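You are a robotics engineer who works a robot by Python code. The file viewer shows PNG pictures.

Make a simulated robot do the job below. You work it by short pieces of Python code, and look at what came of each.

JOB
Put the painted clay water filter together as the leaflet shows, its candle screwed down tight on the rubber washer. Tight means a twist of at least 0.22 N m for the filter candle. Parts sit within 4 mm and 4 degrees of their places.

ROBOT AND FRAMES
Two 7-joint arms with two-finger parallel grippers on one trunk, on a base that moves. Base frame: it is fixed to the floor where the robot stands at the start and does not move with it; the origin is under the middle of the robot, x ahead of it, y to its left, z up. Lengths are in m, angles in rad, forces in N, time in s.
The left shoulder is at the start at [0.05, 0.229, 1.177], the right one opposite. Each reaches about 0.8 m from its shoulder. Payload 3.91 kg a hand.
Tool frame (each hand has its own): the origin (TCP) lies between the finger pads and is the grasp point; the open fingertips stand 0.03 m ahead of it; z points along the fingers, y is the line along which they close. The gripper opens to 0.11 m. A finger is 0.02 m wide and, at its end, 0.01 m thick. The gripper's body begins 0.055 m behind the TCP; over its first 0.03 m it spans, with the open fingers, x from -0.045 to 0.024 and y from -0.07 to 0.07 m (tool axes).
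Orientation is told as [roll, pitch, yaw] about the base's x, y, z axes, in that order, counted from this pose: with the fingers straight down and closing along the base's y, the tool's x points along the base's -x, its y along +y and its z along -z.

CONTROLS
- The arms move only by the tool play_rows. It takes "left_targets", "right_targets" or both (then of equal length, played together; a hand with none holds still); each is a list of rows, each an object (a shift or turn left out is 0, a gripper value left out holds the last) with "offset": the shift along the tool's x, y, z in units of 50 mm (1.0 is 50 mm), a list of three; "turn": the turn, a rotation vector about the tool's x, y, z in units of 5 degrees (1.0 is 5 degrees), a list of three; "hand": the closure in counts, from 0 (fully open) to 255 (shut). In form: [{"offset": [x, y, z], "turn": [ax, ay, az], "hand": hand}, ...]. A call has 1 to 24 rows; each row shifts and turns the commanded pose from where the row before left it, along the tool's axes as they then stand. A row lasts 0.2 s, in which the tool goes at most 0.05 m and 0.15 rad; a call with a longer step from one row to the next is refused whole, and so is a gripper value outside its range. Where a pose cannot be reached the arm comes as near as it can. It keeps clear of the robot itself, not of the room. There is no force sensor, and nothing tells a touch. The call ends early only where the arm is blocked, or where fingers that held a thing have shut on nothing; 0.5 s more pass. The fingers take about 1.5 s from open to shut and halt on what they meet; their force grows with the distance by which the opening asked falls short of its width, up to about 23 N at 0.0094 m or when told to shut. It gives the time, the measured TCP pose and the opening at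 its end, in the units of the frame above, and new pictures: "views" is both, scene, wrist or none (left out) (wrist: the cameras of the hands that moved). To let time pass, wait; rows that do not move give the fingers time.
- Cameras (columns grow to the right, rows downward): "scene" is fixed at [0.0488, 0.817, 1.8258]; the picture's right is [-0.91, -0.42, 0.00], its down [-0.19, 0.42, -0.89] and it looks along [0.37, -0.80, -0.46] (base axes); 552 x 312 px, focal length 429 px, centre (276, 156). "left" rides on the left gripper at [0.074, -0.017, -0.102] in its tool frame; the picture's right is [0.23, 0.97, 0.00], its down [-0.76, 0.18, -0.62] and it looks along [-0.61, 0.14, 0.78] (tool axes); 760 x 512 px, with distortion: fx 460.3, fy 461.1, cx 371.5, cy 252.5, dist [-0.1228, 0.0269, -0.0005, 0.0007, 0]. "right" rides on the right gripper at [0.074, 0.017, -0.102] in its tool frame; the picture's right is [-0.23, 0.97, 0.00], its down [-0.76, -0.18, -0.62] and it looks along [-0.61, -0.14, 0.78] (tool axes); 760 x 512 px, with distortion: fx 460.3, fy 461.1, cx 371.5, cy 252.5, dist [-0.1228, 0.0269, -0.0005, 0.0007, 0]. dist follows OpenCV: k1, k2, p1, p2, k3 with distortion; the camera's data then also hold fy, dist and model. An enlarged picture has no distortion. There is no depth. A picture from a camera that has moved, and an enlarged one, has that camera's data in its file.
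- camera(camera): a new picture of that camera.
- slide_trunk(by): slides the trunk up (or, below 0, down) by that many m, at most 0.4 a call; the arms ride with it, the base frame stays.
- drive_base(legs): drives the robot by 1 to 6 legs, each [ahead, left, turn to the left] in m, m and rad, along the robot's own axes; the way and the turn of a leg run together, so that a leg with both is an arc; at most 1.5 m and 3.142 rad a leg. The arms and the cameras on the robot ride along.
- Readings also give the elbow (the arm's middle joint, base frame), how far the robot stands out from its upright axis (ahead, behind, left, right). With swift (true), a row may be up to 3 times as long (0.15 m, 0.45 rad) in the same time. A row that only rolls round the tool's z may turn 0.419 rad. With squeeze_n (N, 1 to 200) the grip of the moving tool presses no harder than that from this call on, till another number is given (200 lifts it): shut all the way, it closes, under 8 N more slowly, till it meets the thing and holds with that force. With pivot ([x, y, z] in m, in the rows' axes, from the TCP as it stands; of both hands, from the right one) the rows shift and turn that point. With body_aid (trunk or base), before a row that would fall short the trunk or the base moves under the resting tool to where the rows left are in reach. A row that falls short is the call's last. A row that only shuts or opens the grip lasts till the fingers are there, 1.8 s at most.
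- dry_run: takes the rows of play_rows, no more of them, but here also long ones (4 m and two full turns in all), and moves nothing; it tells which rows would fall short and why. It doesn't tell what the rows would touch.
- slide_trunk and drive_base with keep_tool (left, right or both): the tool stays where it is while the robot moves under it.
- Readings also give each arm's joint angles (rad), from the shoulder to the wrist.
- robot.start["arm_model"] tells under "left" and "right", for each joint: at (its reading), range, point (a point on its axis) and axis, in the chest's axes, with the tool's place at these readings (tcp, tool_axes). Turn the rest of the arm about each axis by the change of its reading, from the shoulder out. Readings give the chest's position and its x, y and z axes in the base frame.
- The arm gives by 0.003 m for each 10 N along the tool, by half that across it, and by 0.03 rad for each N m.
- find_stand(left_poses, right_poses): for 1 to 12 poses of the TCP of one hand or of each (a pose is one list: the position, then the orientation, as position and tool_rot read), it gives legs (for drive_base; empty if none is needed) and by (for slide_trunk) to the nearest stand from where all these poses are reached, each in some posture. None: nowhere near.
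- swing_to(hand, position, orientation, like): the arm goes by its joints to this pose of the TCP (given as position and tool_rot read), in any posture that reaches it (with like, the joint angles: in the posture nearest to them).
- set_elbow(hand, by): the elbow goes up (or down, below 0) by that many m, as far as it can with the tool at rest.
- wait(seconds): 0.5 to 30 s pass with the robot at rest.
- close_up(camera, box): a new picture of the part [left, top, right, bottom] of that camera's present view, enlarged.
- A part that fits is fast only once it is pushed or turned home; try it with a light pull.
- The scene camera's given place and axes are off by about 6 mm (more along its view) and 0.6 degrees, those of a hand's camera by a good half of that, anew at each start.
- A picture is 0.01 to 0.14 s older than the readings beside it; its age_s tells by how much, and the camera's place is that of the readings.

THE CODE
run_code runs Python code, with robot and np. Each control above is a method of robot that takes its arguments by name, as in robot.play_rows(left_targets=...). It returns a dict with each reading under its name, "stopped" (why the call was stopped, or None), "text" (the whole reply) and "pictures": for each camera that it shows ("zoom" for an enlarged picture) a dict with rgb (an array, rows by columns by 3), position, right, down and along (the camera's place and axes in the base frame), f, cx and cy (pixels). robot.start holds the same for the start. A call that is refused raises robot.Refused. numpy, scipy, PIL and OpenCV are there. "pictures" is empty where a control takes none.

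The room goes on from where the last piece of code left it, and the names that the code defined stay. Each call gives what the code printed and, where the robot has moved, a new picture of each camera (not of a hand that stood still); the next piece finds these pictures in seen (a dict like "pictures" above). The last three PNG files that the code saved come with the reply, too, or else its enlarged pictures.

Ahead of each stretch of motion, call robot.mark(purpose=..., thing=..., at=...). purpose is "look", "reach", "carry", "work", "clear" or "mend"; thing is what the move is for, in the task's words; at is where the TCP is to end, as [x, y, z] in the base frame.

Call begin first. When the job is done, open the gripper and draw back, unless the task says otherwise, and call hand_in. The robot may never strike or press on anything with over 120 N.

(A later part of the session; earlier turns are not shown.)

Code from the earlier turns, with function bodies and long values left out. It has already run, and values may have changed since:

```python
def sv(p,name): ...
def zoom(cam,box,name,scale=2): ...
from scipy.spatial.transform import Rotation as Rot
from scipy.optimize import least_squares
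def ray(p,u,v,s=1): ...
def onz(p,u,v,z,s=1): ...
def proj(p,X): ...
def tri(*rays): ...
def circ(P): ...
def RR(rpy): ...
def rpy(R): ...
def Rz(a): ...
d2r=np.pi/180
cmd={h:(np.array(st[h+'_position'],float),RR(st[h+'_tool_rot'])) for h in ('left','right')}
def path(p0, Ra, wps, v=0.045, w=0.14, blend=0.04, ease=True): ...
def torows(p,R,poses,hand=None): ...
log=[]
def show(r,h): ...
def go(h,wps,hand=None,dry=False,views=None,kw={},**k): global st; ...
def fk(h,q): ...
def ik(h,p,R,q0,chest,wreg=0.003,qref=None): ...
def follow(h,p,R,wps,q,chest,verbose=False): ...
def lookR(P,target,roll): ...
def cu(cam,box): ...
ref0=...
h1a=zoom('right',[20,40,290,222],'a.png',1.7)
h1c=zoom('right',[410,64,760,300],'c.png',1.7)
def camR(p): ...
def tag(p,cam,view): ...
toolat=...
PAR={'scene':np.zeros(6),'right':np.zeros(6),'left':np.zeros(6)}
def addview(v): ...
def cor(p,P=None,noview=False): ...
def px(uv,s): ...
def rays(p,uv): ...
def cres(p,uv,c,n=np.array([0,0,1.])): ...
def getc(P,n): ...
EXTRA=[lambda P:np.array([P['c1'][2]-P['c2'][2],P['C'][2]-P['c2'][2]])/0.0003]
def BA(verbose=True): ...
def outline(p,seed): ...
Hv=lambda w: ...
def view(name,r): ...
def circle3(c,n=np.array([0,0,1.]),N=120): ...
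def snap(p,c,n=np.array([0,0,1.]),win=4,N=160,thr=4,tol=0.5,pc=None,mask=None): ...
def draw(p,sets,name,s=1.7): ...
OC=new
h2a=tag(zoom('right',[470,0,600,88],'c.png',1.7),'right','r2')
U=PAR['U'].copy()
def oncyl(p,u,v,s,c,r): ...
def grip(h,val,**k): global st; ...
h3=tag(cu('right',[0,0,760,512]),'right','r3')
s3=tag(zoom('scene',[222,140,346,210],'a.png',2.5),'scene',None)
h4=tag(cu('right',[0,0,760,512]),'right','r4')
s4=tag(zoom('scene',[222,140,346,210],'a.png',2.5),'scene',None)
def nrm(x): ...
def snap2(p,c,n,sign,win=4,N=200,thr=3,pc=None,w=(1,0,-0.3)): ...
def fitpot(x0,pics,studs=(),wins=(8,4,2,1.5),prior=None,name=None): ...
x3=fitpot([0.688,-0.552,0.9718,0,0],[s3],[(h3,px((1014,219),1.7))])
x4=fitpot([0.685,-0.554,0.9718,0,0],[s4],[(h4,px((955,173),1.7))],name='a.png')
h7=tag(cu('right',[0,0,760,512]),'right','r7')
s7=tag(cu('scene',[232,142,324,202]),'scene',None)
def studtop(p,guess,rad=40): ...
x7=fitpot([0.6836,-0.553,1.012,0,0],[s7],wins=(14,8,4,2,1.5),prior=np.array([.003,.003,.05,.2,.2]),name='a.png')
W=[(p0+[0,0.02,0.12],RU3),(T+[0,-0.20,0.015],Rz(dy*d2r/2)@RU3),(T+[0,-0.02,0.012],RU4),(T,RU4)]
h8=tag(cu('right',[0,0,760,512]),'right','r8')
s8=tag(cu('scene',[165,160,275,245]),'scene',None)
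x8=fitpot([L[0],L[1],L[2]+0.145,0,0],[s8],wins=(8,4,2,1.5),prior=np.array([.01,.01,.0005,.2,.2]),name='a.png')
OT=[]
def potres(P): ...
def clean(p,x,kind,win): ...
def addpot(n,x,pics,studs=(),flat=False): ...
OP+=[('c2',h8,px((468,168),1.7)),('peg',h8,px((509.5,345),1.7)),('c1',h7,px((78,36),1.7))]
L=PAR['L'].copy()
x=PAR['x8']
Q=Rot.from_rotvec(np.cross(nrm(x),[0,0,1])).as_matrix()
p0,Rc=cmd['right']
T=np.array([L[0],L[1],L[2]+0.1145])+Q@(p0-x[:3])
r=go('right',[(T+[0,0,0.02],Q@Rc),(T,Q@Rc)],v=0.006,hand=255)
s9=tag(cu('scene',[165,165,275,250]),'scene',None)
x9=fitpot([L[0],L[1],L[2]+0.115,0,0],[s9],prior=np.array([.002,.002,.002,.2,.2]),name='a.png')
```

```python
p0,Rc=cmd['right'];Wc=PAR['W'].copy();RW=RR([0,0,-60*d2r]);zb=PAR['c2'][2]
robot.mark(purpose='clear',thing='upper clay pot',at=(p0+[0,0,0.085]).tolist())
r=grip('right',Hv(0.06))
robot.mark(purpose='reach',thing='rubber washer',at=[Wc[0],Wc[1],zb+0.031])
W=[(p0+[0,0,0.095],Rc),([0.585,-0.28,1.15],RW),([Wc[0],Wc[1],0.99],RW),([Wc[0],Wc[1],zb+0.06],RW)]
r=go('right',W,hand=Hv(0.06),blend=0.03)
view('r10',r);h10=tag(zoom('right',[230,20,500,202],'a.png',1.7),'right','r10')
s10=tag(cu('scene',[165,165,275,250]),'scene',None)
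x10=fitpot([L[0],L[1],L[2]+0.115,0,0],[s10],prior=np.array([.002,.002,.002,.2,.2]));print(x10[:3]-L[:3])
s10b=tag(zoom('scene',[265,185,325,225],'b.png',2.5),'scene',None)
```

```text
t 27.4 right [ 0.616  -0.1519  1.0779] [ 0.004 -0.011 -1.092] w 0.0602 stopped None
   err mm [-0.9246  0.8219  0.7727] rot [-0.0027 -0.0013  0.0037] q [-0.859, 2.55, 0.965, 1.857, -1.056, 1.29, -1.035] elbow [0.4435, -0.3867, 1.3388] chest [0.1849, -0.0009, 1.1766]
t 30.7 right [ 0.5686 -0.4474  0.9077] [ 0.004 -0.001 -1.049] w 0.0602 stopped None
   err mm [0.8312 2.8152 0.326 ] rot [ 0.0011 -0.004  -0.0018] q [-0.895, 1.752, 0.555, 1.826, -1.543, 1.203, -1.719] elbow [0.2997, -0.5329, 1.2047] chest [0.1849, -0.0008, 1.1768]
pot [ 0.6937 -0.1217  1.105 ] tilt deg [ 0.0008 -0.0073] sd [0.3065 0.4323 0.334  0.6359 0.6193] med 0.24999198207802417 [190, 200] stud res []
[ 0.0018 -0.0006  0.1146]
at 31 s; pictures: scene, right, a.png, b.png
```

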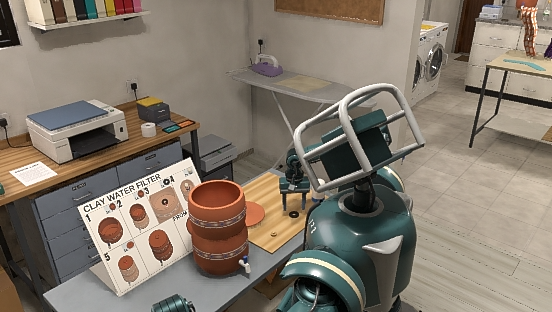

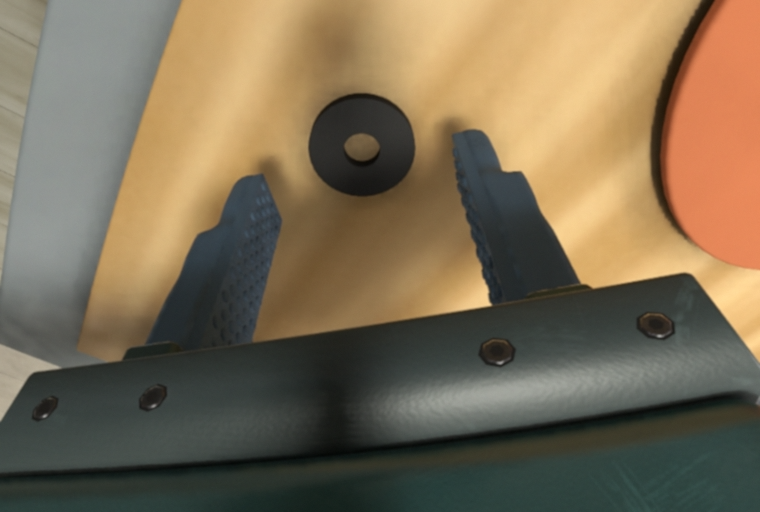

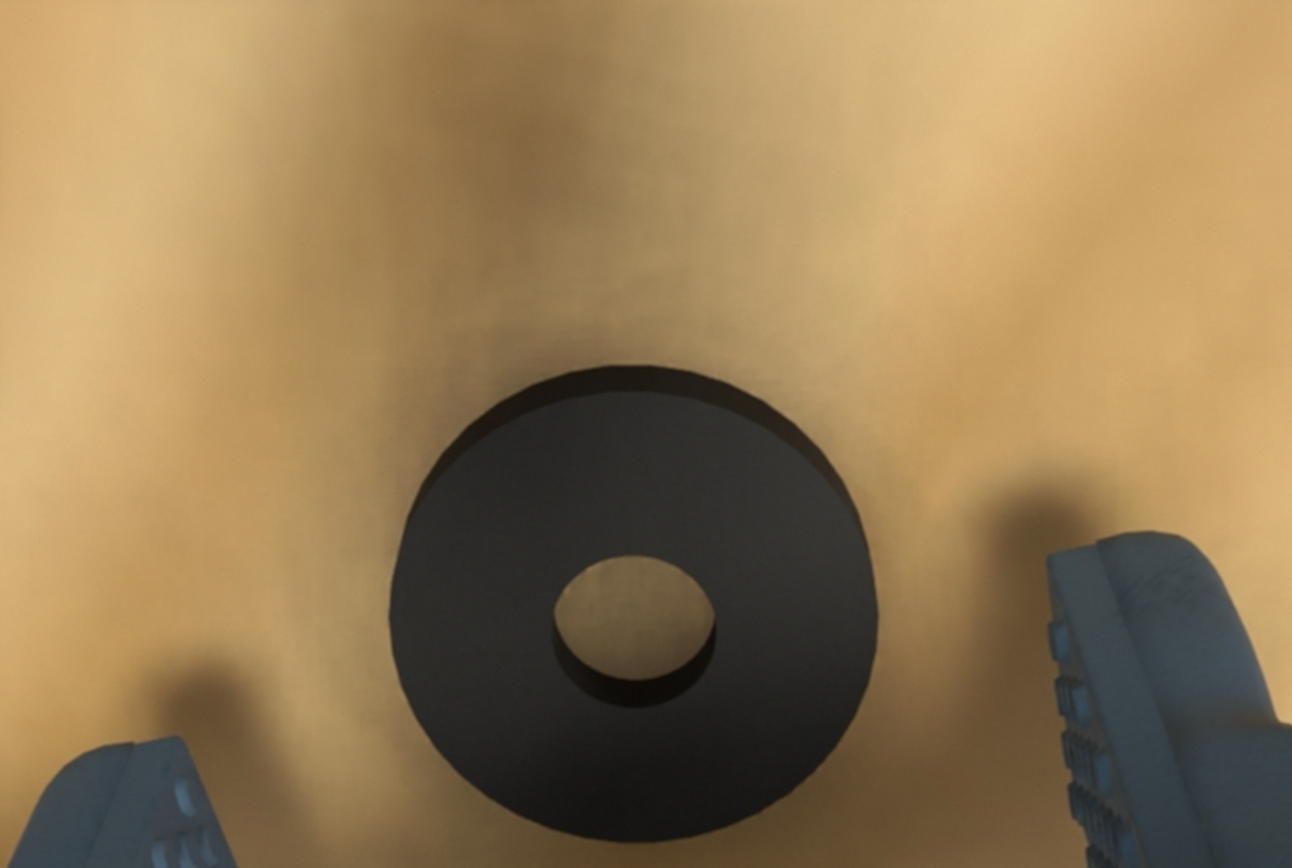

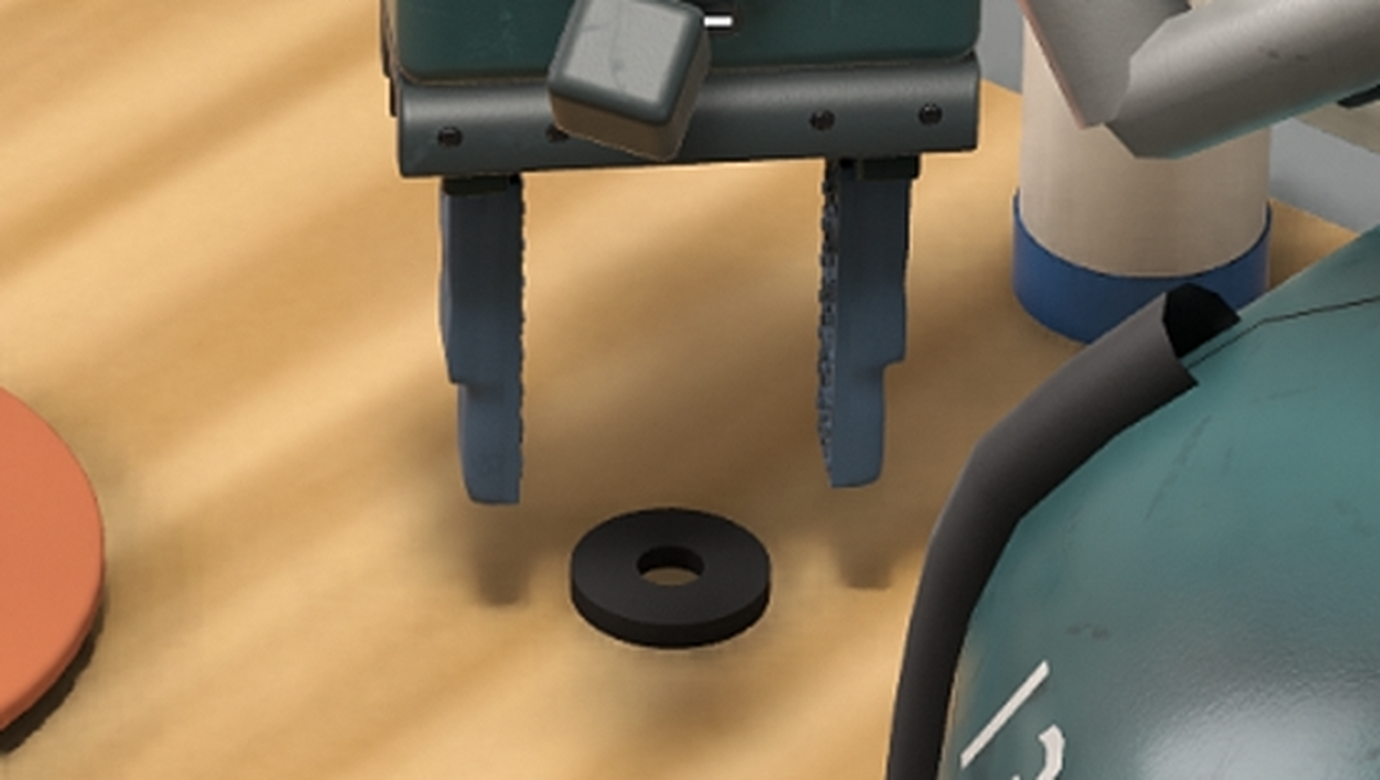

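```python
OC=[o for o in OC if o[0]!='W']
OC+=[('W',h10,px([(390,615),(878,615),(635,842),(635,391),(460,777),(810,777)],1.7)),('W',s10b,px([(570,569),(770,566),(670,508),(670,626)],2.5)),('W',h1a,px([(1023,535),(1120,622)],1.7))]
def tool(view,P=None):
    # tool pose corrected by the view's fitted reading noise
    P=P or PAR;t,R=toolat[view];C=R@CT;e=P[view];o=t+R@np.array([0.074,0.017,-0.102]);Q=C@Rot.from_rotvec(e[3:]).as_matrix()@C.T
    return o+C@e[:3]+Q@(t-o),Q@R
CT=toolat['r10'][1].T@camR(h10)
def fing(P,view,w,sg):t,R=tool(view,P);return t+R@((np.array([0.01,w/2,0.03])+P['fin'])*[sg[0],sg[1],1])
EXTRA.append(lambda P:np.r_[(proj(cor(s10b,P),fing(P,'r10',0.06,(1,1)))[0]-px((519,502),2.5))/0.8,(proj(cor(s10b,P),fing(P,'r10',0.06,(1,-1)))[0]-px((833,487),2.5))/0.8,
   (proj(cor(h10,P),fing(P,'r10',0.06,(1,1)))[0]-px((1046,553),1.7))/3,(proj(cor(h10,P),fing(P,'r10',0.06,(1,-1)))[0]-px((181,736),1.7))/3,
   cres(cor(s10b,P),px([(670,648),(610,636),(730,635)],2.5),np.r_[P['W'][:2],P['c2'][2],P['W'][3]])/0.6,cres(cor(h10,P),px([(635,365)],1.7),np.r_[P['W'][:2],P['c2'][2],P['W'][3]])/0.8])
BA(False)
for k in ('scene','right','fin','r10','W','c2','C','L','Lid'):print(k,PAR[k])
print(EXTRA[-1](PAR));t,R=tool('r10');print(t,(t-cmd['right'][0])*1000,'washer in tool',R.T@(PAR['W'][:3]-t))
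print('hole',circ([onz(cor(h10),*q,PAR['W'][2],1.7) for q in [(552,630),(717,630),(635,555),(635,708)]]))
# body width
c=cor(s10b)
for q in ((401,177),(977,150),(399,90),(979,62)):
    o,d=ray(c,*q,2.5);o=R.T@(o-t);d=R.T@d;print(o+d*(0.024-o[0])/d[0])
draw(ref0['rf'],[],'a.png',2.5)
```

```text
scene [ 0.0082  0.0047 -0.0008  0.0004 -0.0097  0.0041]
right [ 0.0044  0.0009  0.0022 -0.0028  0.0025 -0.0027]
fin [-0.0005  0.0008 -0.0003]
r10 [ 0.0002 -0.0001  0.0002  0.0003  0.0006  0.0003]
W [ 0.5685 -0.4506  0.8524  0.02  ]
c2 [ 0.5501 -0.2147  0.8467]
C [ 0.5225 -0.5952  0.8467  0.0271]
L [ 0.6929 -0.1204  0.9892  0.0839  0.0757]
Lid [ 0.7472 -0.3634  0.8584  0.0856]
[-2.5071  0.9064 -3.4366  0.6149  3.7118 -2.2713  3.0036 -2.0369  0.4872 -0.3166  2.3407 -0.2935]
[ 0.5689 -0.4473  0.9075] [1.1062 2.8859 0.0849] washer in tool [-0.0026 -0.0022  0.055 ]
hole [ 0.5685 -0.4505  0.0068  0.    ]
[ 0.024   0.0545 -0.0567]
[ 0.024  -0.0557 -0.0566]
[ 0.024   0.0549 -0.0761]
[ 0.024  -0.0554 -0.0763]
at 31 s; pictures: a.png
```

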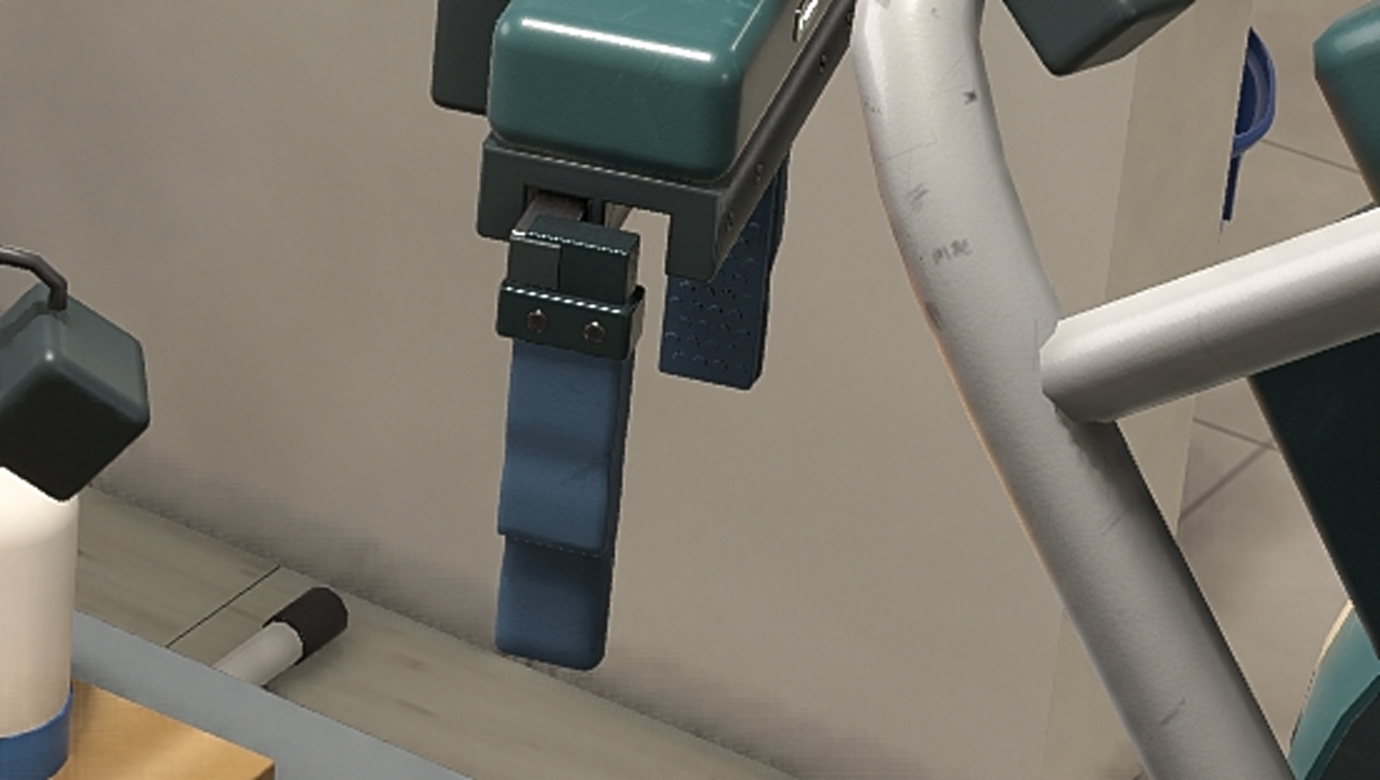

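```python
Wc=PAR['W'].copy();zb=PAR['c2'][2];GW=np.array([Wc[0]-0.0003,Wc[1]-0.0010,zb+0.0308])
r=go('right',[(GW,RW)],v=0.012,hand=Hv(0.06))
view('r11',r);h11=tag(cu('right',[230,60,500,242]),'right','r11')
draw(h11,[proj(cor(h11),circle3(Wc))],'a.png')
s11=tag(zoom('scene',[265,188,325,228],'b.png',2.5),'scene',None)
t,R=toolat['r11'];print(R.T@(Wc[:3]-t))
```

```text
t 31.9 right [ 0.5686 -0.4511  0.877 ] [ 0.004 -0.001 -1.049] w 0.0602 stopped None
   err mm [ 0.3835  0.4765 -0.5468] rot [ 0.0011 -0.004  -0.0018] q [-0.904, 1.831, 0.419, 1.785, -1.508, 1.047, -1.728] elbow [0.3145, -0.5252, 1.2165] chest [0.1847, -0.0006, 1.1766]
[0.0005 0.0001 0.0246]
at 32 s; pictures: scene, right, a.png, b.png
```

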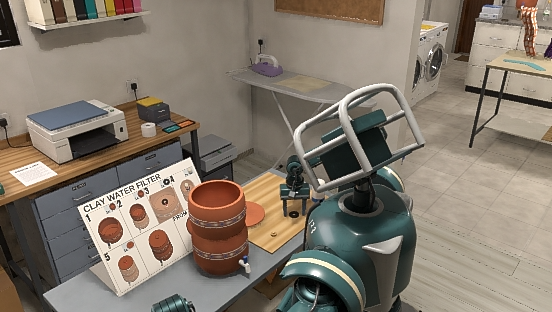

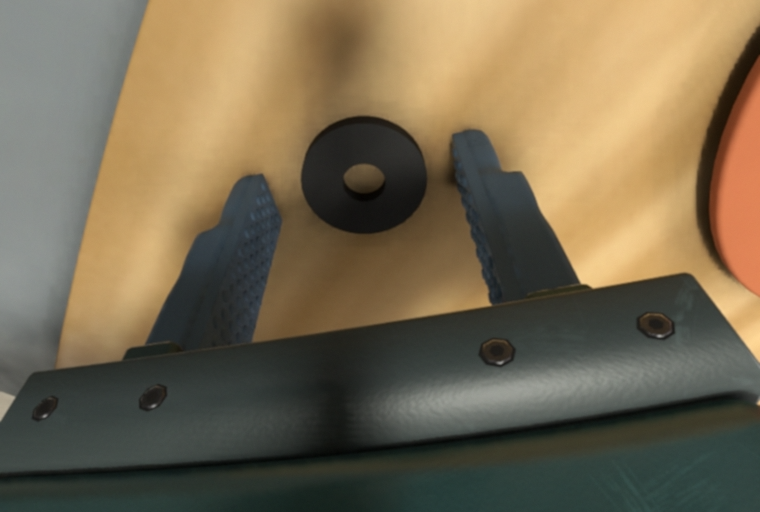

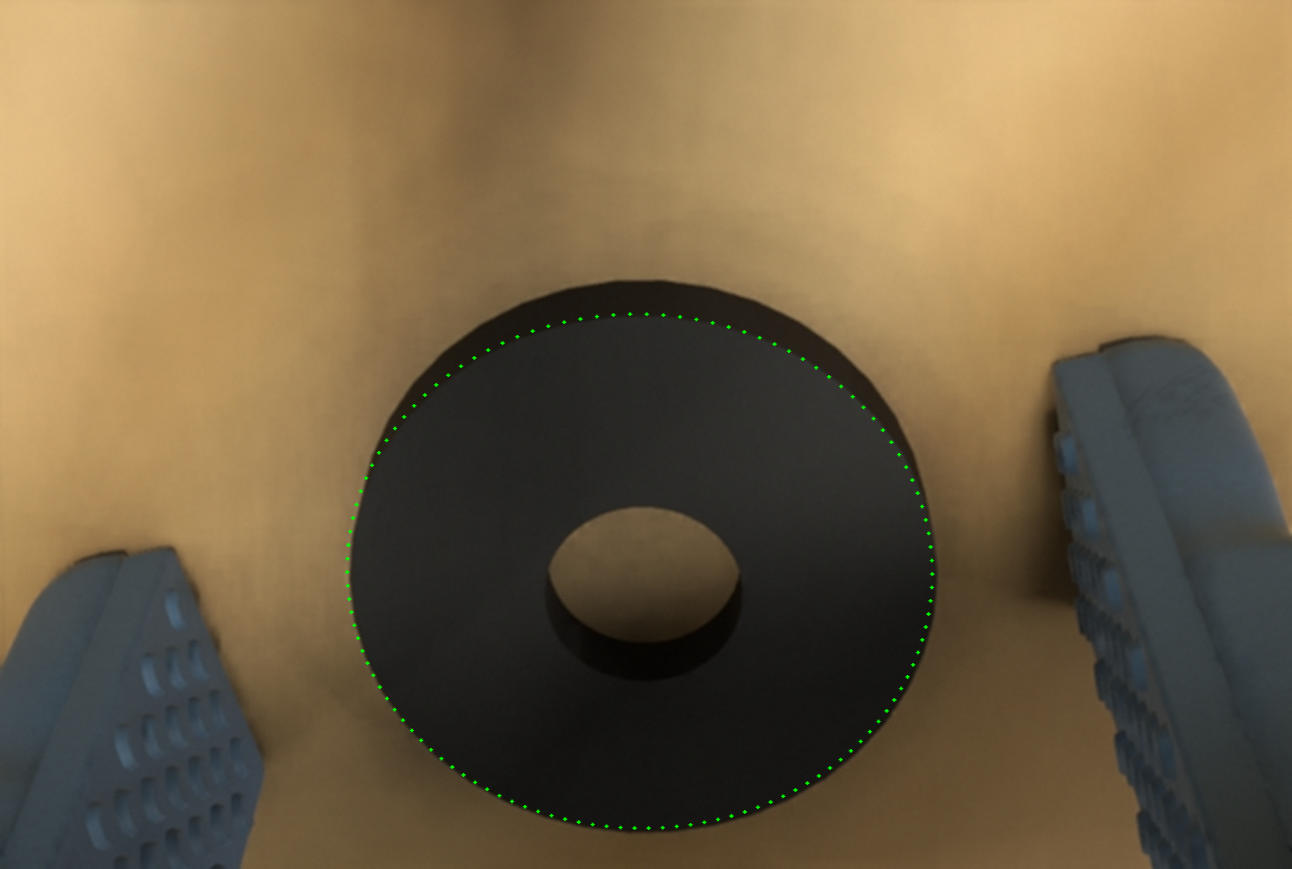

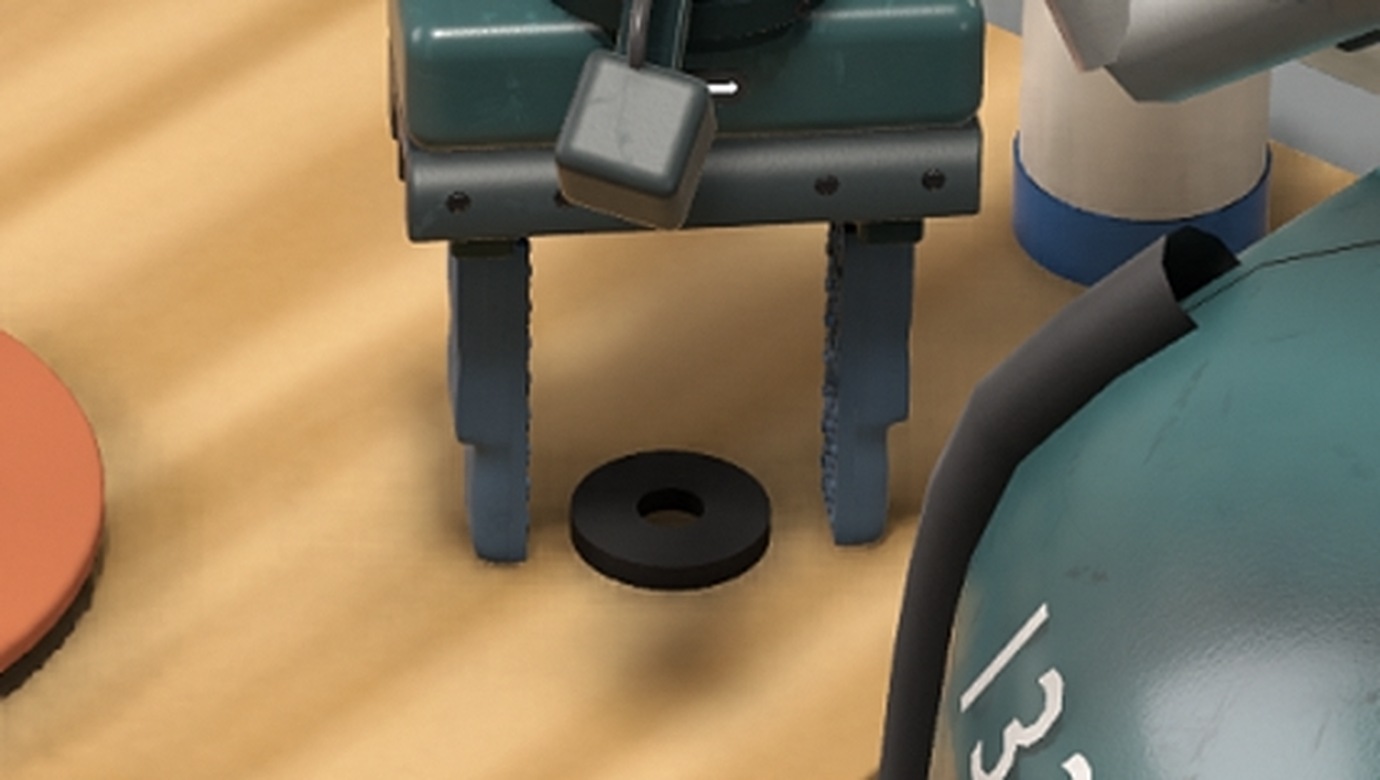

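```python
r=robot.play_rows(right_targets=[{'hand':255}]*3,squeeze_n=12);show(r,'right');log.append(r)
view('r12',r);h12=tag(cu('right',[230,80,500,262]),'right','r12')
draw(h12,[proj(cor(h12),circle3(Wc))],'a.png')
```

```text
t 33.7 right [ 0.5686 -0.4509  0.8769] [ 0.     0.    -1.049] w 0.0389 stopped None
   err mm [ 0.3835  0.6765 -0.6468] rot [ 0.      0.     -0.0018] q [-0.906, 1.834, 0.419, 1.785, -1.506, 1.049, -1.726] elbow [0.3176, -0.5264, 1.2138] chest [0.1847, -0.0007, 1.1765]
at 34 s; pictures: scene, right, a.png
```

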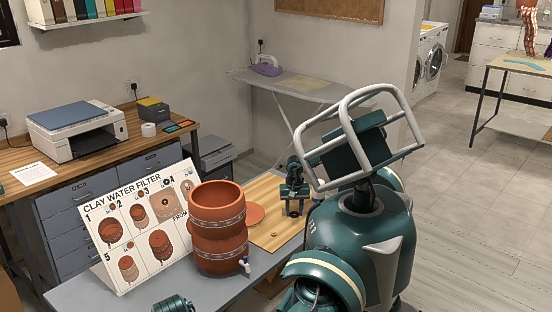

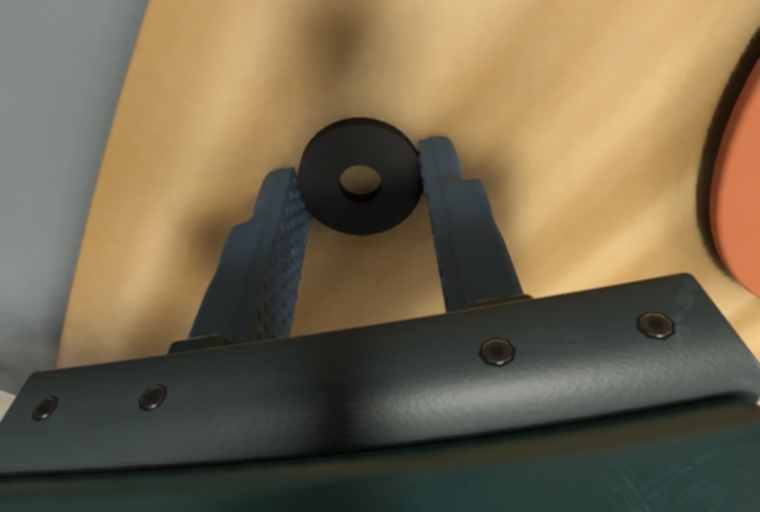

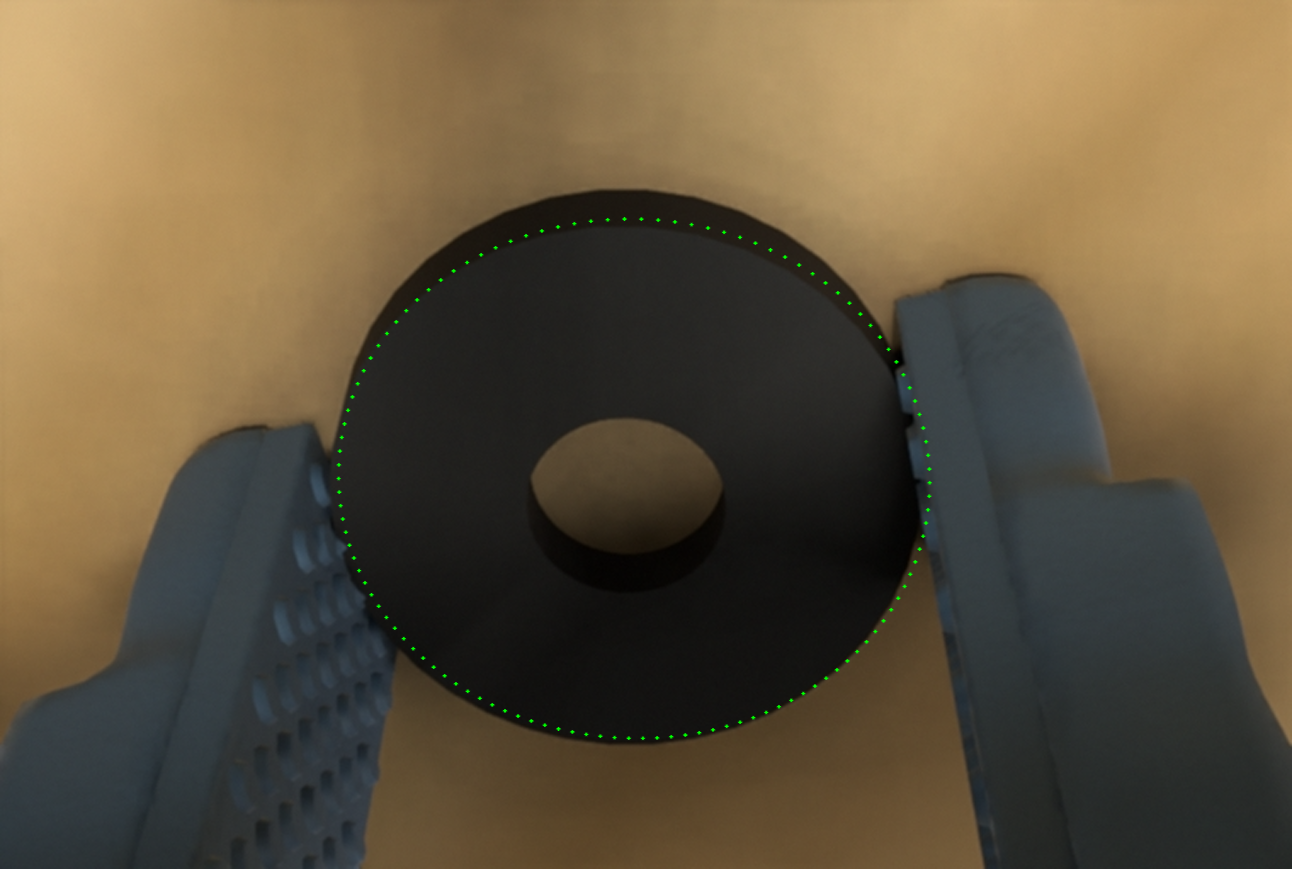

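```python
L=PAR['L'].copy();x10=fitpot([L[0],L[1],L[2]+0.115,0,0],[s10],prior=np.array([.002,.002,.002,.2,.2]));P2=x10[:3].copy()
robot.mark(purpose='carry',thing='rubber washer',at=[P2[0],P2[1],P2[2]-0.106+0.033])
W=[(GW+[0,0,0.10],RW),([0.61,-0.30,1.165],RW),([P2[0],P2[1],1.18],RW),([P2[0],P2[1],1.122],RW)]
r=go('right',W,hand=255)
view('r13',r);h13=tag(zoom('right',[210,50,510,252],'a.png',1.7),'right','r13');h13f=tag(cu('right',[0,0,760,512]),'right','r13')
s13=tag(zoom('scene',[170,155,262,225],'b.png',2.5),'scene',None)
```

```text
pot [ 0.6947 -0.121   1.104 ] tilt deg [ 0.0234 -0.0108] sd [0.3062 0.4324 0.3341 0.635  0.6196] med 0.24854549677851703 [190, 200] stud res []
t 36.9 right [ 0.676  -0.1659  1.1766] [ 0.001  0.002 -1.049] w 0.0389 stopped None
   err mm [-18.738  -44.9204  54.6   ] rot [ 0.0022  0.0001 -0.0018] q [-1.161, 2.56, 1.571, 1.45, -1.248, 1.831, -1.178] elbow [0.485, -0.3836, 1.2831] chest [0.1847, -0.0011, 1.1765]
at 37 s; pictures: scene, right, a.png, b.png
```

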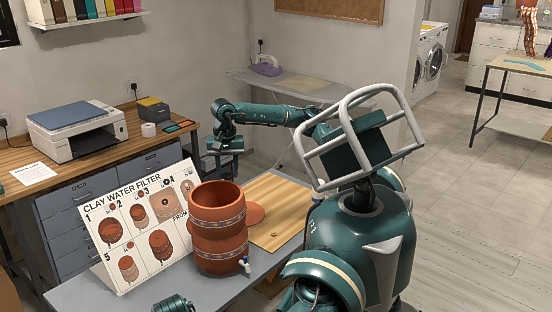

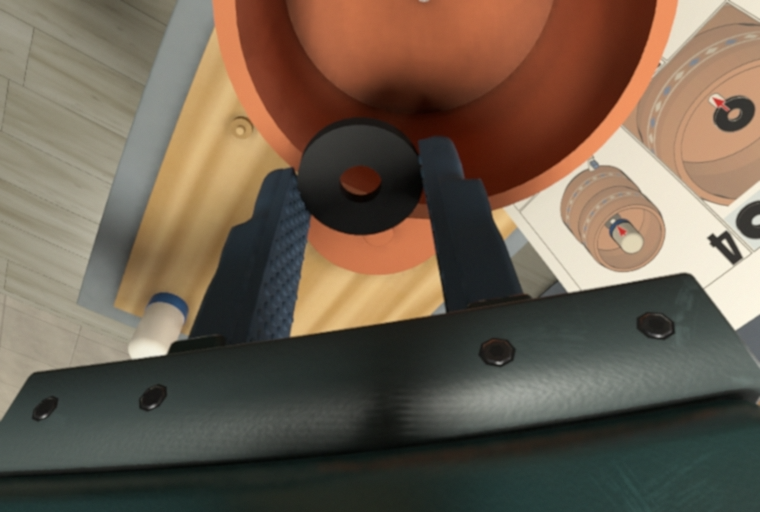

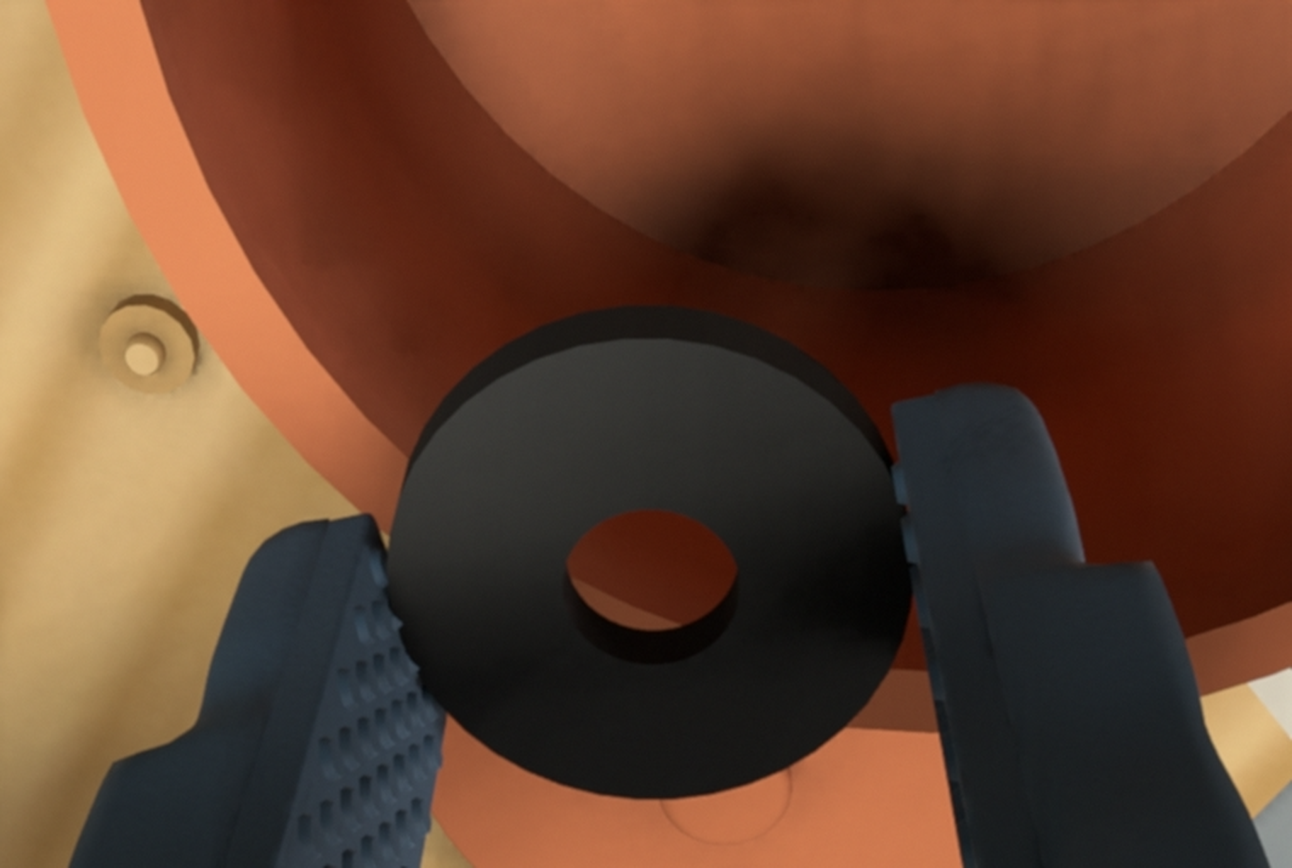

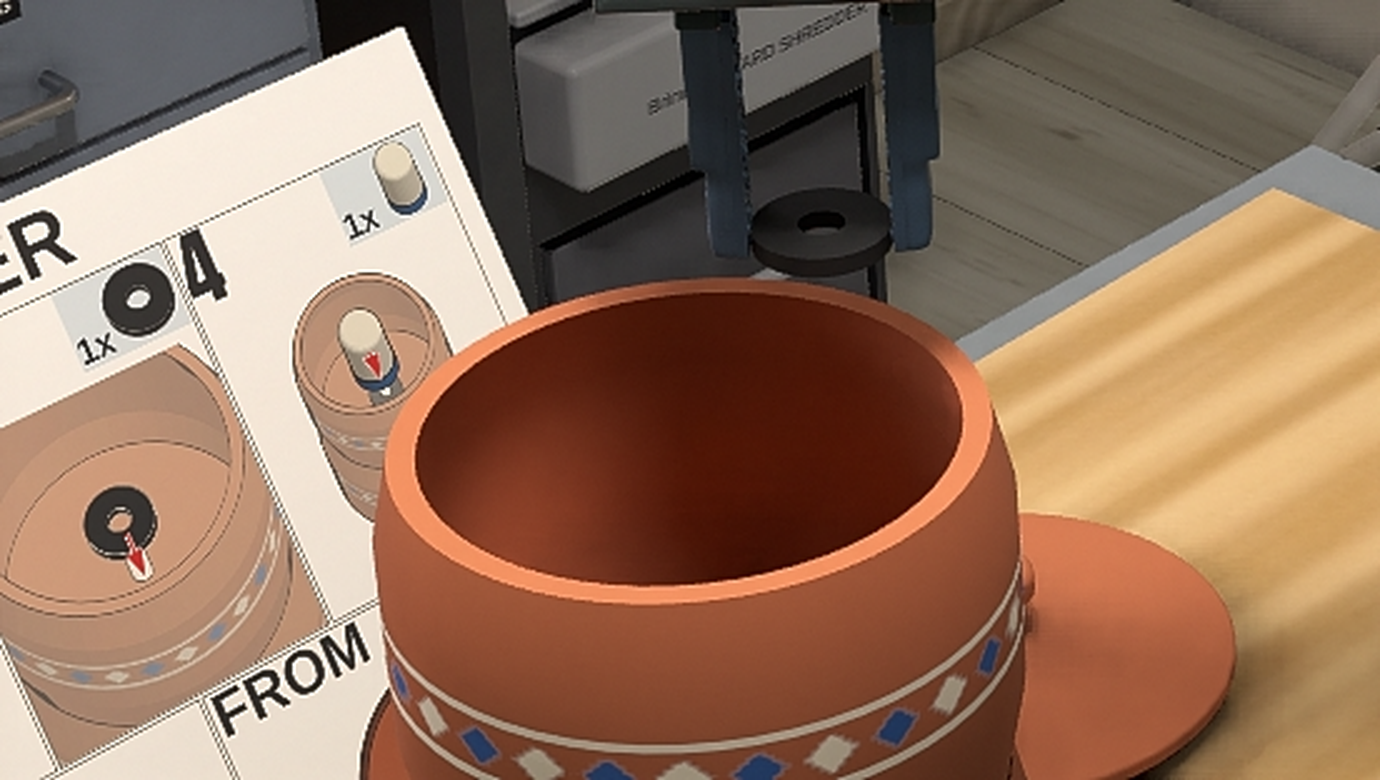

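```python
print(r['text'])
ps=path(GW,RW,W);print([np.round(p[0],4).tolist() for p in ps[10:]])
cmd['right']=(np.array(r['right_position']),RR(r['right_tool_rot']))
go('right',[([P2[0],P2[1],1.16],RW),([P2[0],P2[1],1.03],RW)],dry=True)
go('right',[([P2[0],P2[1],1.22],RW)],dry=True)
q=np.array(r['right_joint angles']);ch=np.array(r['chest position'])
for dz in (0,0.1):
    for z in (1.22,1.12,1.03):print(dz,z,ik('right',np.array([P2[0],P2[1],z]),RW,q,ch+[0,0,dz]))
```

```text
time: 36.9
left_position: [0.4362, 0.3813, 0.9985]
left_tool_rot: [-0.001, 0.169, 0.0]
left_grip_width: 0.1098
left_joint angles: [1.655, 1.712, -1.606, 2.328, -1.445, 1.751, -2.515]
left_elbow: [0.2119, 0.5392, 1.1747]
right_position: [0.676, -0.1659, 1.1766]
right_tool_rot: [0.001, 0.002, -1.049]
right_grip_width: 0.0389
right_joint angles: [-1.161, 2.56, 1.571, 1.45, -1.248, 1.831, -1.178]
right_elbow: [0.485, -0.3836, 1.2831]
right hand out of reach, approached as far as the arm can: row 12 (row 12: joint 1, 2 at its end (1 is at the shoulder); short by 0.006 m and 0.0 rad)
right joints allow a turn about the tool's z of: [4.189, -1.745]
trunk travel left (down, up): [-0.396, 0.107]
robot x, y, heading: [0.1896, -0.0027, 0.002]
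stands out: [0.55, 0.295, 0.6, 0.445]
chest position: [0.1847, -0.0011, 1.1765]
chest axes: [[1.0, 0.0016, 0.0002], [-0.0016, 1.0, 0.0002], [-0.0002, -0.0002, 1.0]]
[[0.6582, -0.1981, 1.1735], [0.6774, -0.1577, 1.1769], [0.6925, -0.1258, 1.1701], [0.6947, -0.121, 1.1399], [0.6947, -0.121, 1.122]]
6 rows right hand would fall short: row 1, 2 (row 1: joint 1, 2 at its end (1 is at the shoulder); short by 0.017 m and 0.0 rad; another posture of the arm reaches the last pose; with body_aid the robot looks for a place from which the rows are in reach)
3 rows right hand would fall short: row 1, 2, 3 (row 1: joint 1, 2 at its end (1 is at the shoulder); short by 0.016 m and 0.0 rad; another posture of the arm reaches the last pose; with body_aid the robot looks for a place from which the rows are in reach)
0 1.22 (array([-1.0932,  2.5656,  1.5709,  1.4555, -1.197 ,  1.7828, -1.1588]), np.float64(0.04910112500542325), array([ 0.4753, -0.3821,  1.301 ]), np.float64(4.440892098500626e-16))
0 1.12 (array([-1.1519,  2.5656,  1.3881,  1.552 , -1.2265,  1.5742, -1.1406]), np.float64(0.030923824915498815), array([ 0.4835, -0.3824,  1.2833]), np.float64(2.220446049250313e-16))
0 1.03 (array([-1.1519,  2.5656,  1.1446,  1.646 , -1.2344,  1.308 , -1.1336]), np.float64(0.034720374200700704), array([ 0.4846, -0.3837,  1.2787]), np.float64(2.220446049250313e-16))
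0.1 1.22 (array([-1.1519,  2.5656,  1.3881,  1.552 , -1.2265,  1.5742, -1.1406]), np.float64(0.030923824916074278), array([ 0.4835, -0.3824,  1.3833]), np.float64(2.220446049250313e-16))
0.1 1.12 (array([-1.1519,  2.5656,  1.118 ,  1.6564, -1.237 ,  1.2771, -1.1325]), np.float64(0.03636577266217919), array([ 0.4847, -0.3839,  1.3782]), np.float64(2.220446049250313e-16))
0.1 1.03 (array([-1.1519,  2.5656,  0.8898,  1.743 , -1.2743,  1.0004, -1.1185]), np.float64(0.06177753958946971), array([ 0.4851, -0.3859,  1.3742]), np.float64(8.881784197001252e-16))
at 37 s; pictures: scene
```

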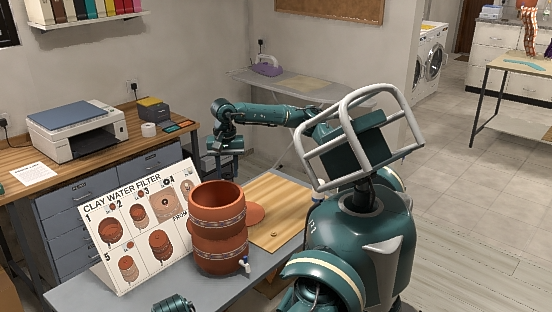

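```python
for th in (0.2,0.28,0.35):
    print('turn',th);qq=q.copy()
    for P,yaw in (([P2[0],P2[1],1.12],-60),([P2[0],P2[1],1.03],-60),([P2[0],P2[1],1.21],-60),([0.5225,-0.595,1.0],-60),([0.5225,-0.595,0.92],-60),([0.747,-0.363,0.90],-60)):
        Q=Rz(-th);qq,e,el,m=ik('right',Q@(np.array(P)-ch),Q@RR([0,0,yaw*d2r]),q+[0.5,-0.3,-0.6,0,0,0,0],np.zeros(3));print('  ',np.array(P),qq,round(e,4),round(m,2))
```

```text
turn 0.2
   [ 0.6947 -0.121   1.12  ] [-0.9198  2.4286  1.0767  1.6344 -1.0968  1.5136 -1.1087] 0.0 0.14
   [ 0.6947 -0.121   1.03  ] [-1.0649  2.4065  1.0158  1.7197 -1.2263  1.3327 -1.0555] 0.0 0.09
   [ 0.6947 -0.121   1.21  ] [-0.808   2.4952  1.1367  1.4602 -0.9943  1.7053 -1.1746] 0.0 0.07
   [ 0.5225 -0.595   1.    ] [-1.0004  1.1262  1.329   1.6138 -1.8025  1.8564 -2.2997] 0.0001 0.15
   [ 0.5225 -0.595   0.92  ] [-1.0891  1.1039  1.1374  1.5909 -1.7808  1.5785 -2.2954] 0.0001 0.06
   [ 0.747 -0.363  0.9  ] [-1.1519  2.1262  0.6124  1.3686 -1.1935  1.0536 -1.7485] 0.0001 0.0
turn 0.28
   [ 0.6947 -0.121   1.12  ] [-0.861   2.3091  1.032   1.7158 -1.1175  1.5318 -1.068 ] 0.0 0.26
   [ 0.6947 -0.121   1.03  ] [-1.0098  2.2831  0.9671  1.8012 -1.253   1.3443 -1.0179] 0.0 0.14
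   [ 0.6947 -0.121   1.21  ] [-0.7494  2.3815  1.0966  1.5432 -1.0088  1.7238 -1.1291] 0.0 0.18
   [ 0.5225 -0.595   1.    ] [-1.0833  1.0144  1.446   1.6223 -1.8167  1.8727 -2.3405] 0.0001 0.07
   [ 0.5225 -0.595   0.92  ] [-1.1519  0.9841  1.2345  1.5995 -1.7974  1.5958 -2.3363] 0.0001 0.0
   [ 0.747 -0.363  0.9  ] [-1.1519  1.9251  0.7148  1.441  -1.3524  1.1398 -1.6995] 0.0 0.0
turn 0.35
   [ 0.6947 -0.121   1.12  ] [-0.8033  2.2013  0.993   1.7825 -1.1413  1.56   -1.0335] 0.0 0.35
   [ 0.6947 -0.121   1.03  ] [-0.9546  2.1702  0.9225  1.8684 -1.282   1.3665 -0.988 ] 0.0 0.2
   [ 0.6947 -0.121   1.21  ] [-0.6922  2.2815  1.0621  1.6104 -1.0263  1.7506 -1.0896] 0.0 0.26
   [ 0.5225 -0.595   1.    ] [-1.1518  0.9194  1.5283  1.6208 -1.8164  1.8719 -2.3777] 0.0001 0.0
   [ 0.5225 -0.595   0.92  ] [-1.1519  0.8767  1.2969  1.598  -1.833   1.6319 -2.3826] 0.0001 0.0
   [ 0.747 -0.363  0.9  ] [-1.0764  1.776   0.6939  1.4955 -1.4358  1.1907 -1.6837] 0.0 0.08
at 37 s; pictures: none, as the robot has not moved
```

```python
r=robot.drive_base(legs=[[0,0,0.28]],keep_tool='right');print(r['text']);st=r
for h in ('left','right'): cmd[h]=(np.array(r[h+'_position'],float),RR(r[h+'_tool_rot']))
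go('right',[([P2[0],P2[1],1.155],RW),([P2[0],P2[1],1.03],RW)],dry=True)
```

```text
time: 39.8
left_position: [0.3194, 0.4353, 0.999]
left_tool_rot: [-0.003, 0.168, 0.281]
left_grip_width: 0.1098
left_joint angles: [1.653, 1.712, -1.606, 2.328, -1.447, 1.751, -2.515]
left_elbow: [0.0611, 0.5238, 1.1728]
right_position: [0.6755, -0.1658, 1.1762]
right_tool_rot: [-0.001, 0.004, -1.041]
right_grip_width: 0.0389
right_joint angles: [-1.084, 2.136, 1.548, 1.735, -1.234, 1.906, -1.033]
right_elbow: [0.5216, -0.4037, 1.2597]
trunk travel left (down, up): [-0.396, 0.107]
robot x, y, heading: [0.1872, 0.0029, 0.286]
stands out: [0.485, 0.295, 0.6, 0.543]
chest position: [0.1844, -0.001, 1.177]
chest axes: [[0.9609, 0.2771, 0.0001], [-0.2771, 0.9609, 0.0001], [0.0, -0.0001, 1.0]]
6 rows every row is in reach
at 40 s; pictures: scene, left
```

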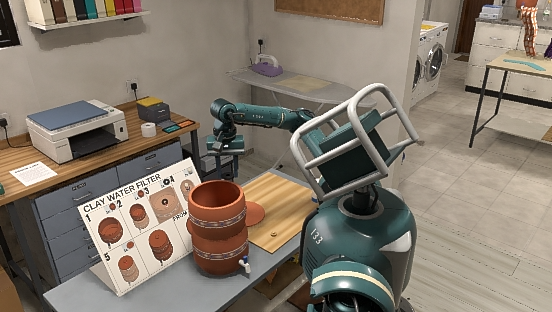

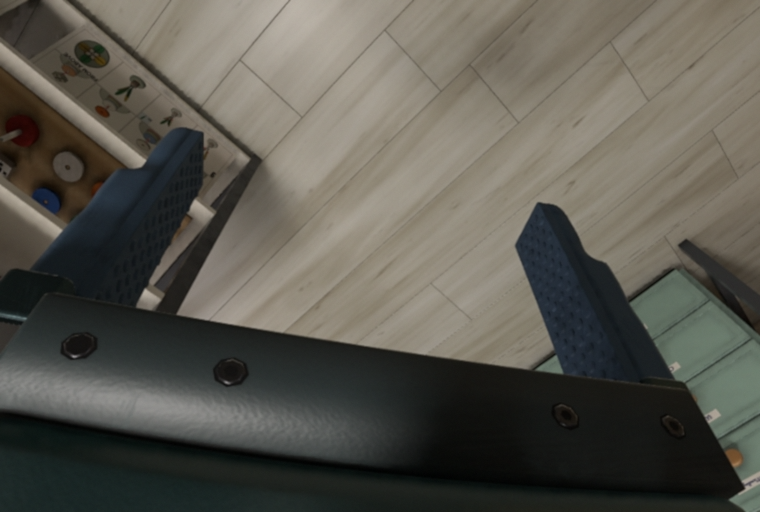

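```python
_go=go
def go(h,wps,**k):
    if not k.get('dry'):
        kk={a:b for a,b in k.items() if a in('v','w','blend','ease')}
        t=robot.dry_run(**{h+'_targets':torows(*cmd[h],path(*cmd[h],wps,**kk))})['text']
        assert 'every row is in reach' in t,t
    r=_go(h,wps,**k)
    if r:
        for l in r['text'].split('\n'):
            if any(w in l for w in('reach','block','nothing','allow')):print('!!',l)
    return r
r=go('right',[([P2[0],P2[1],1.16],RW),([P2[0],P2[1],1.12],RW)],hand=255,v=0.035)
view('r14',r);h14=tag(zoom('right',[210,50,510,252],'a.png',1.7),'right','r14');h14f=tag(cu('right',[0,0,760,512]),'right','r14')
```

```text
t 41.2 right [ 0.6949 -0.122   1.1195] [ 0.    -0.002 -1.046] w 0.0389 stopped None
   err mm [ 0.162  -1.0204 -0.5   ] rot [-0.0017 -0.001   0.0012] q [-0.99, 2.264, 1.213, 1.721, -1.201, 1.621, -1.028] elbow [0.5355, -0.3742, 1.2855] chest [0.1844, -0.0009, 1.1771]
!! right joints allow a turn about the tool's z of: [4.189, -1.92]
at 41 s; pictures: scene, right, a.png
```

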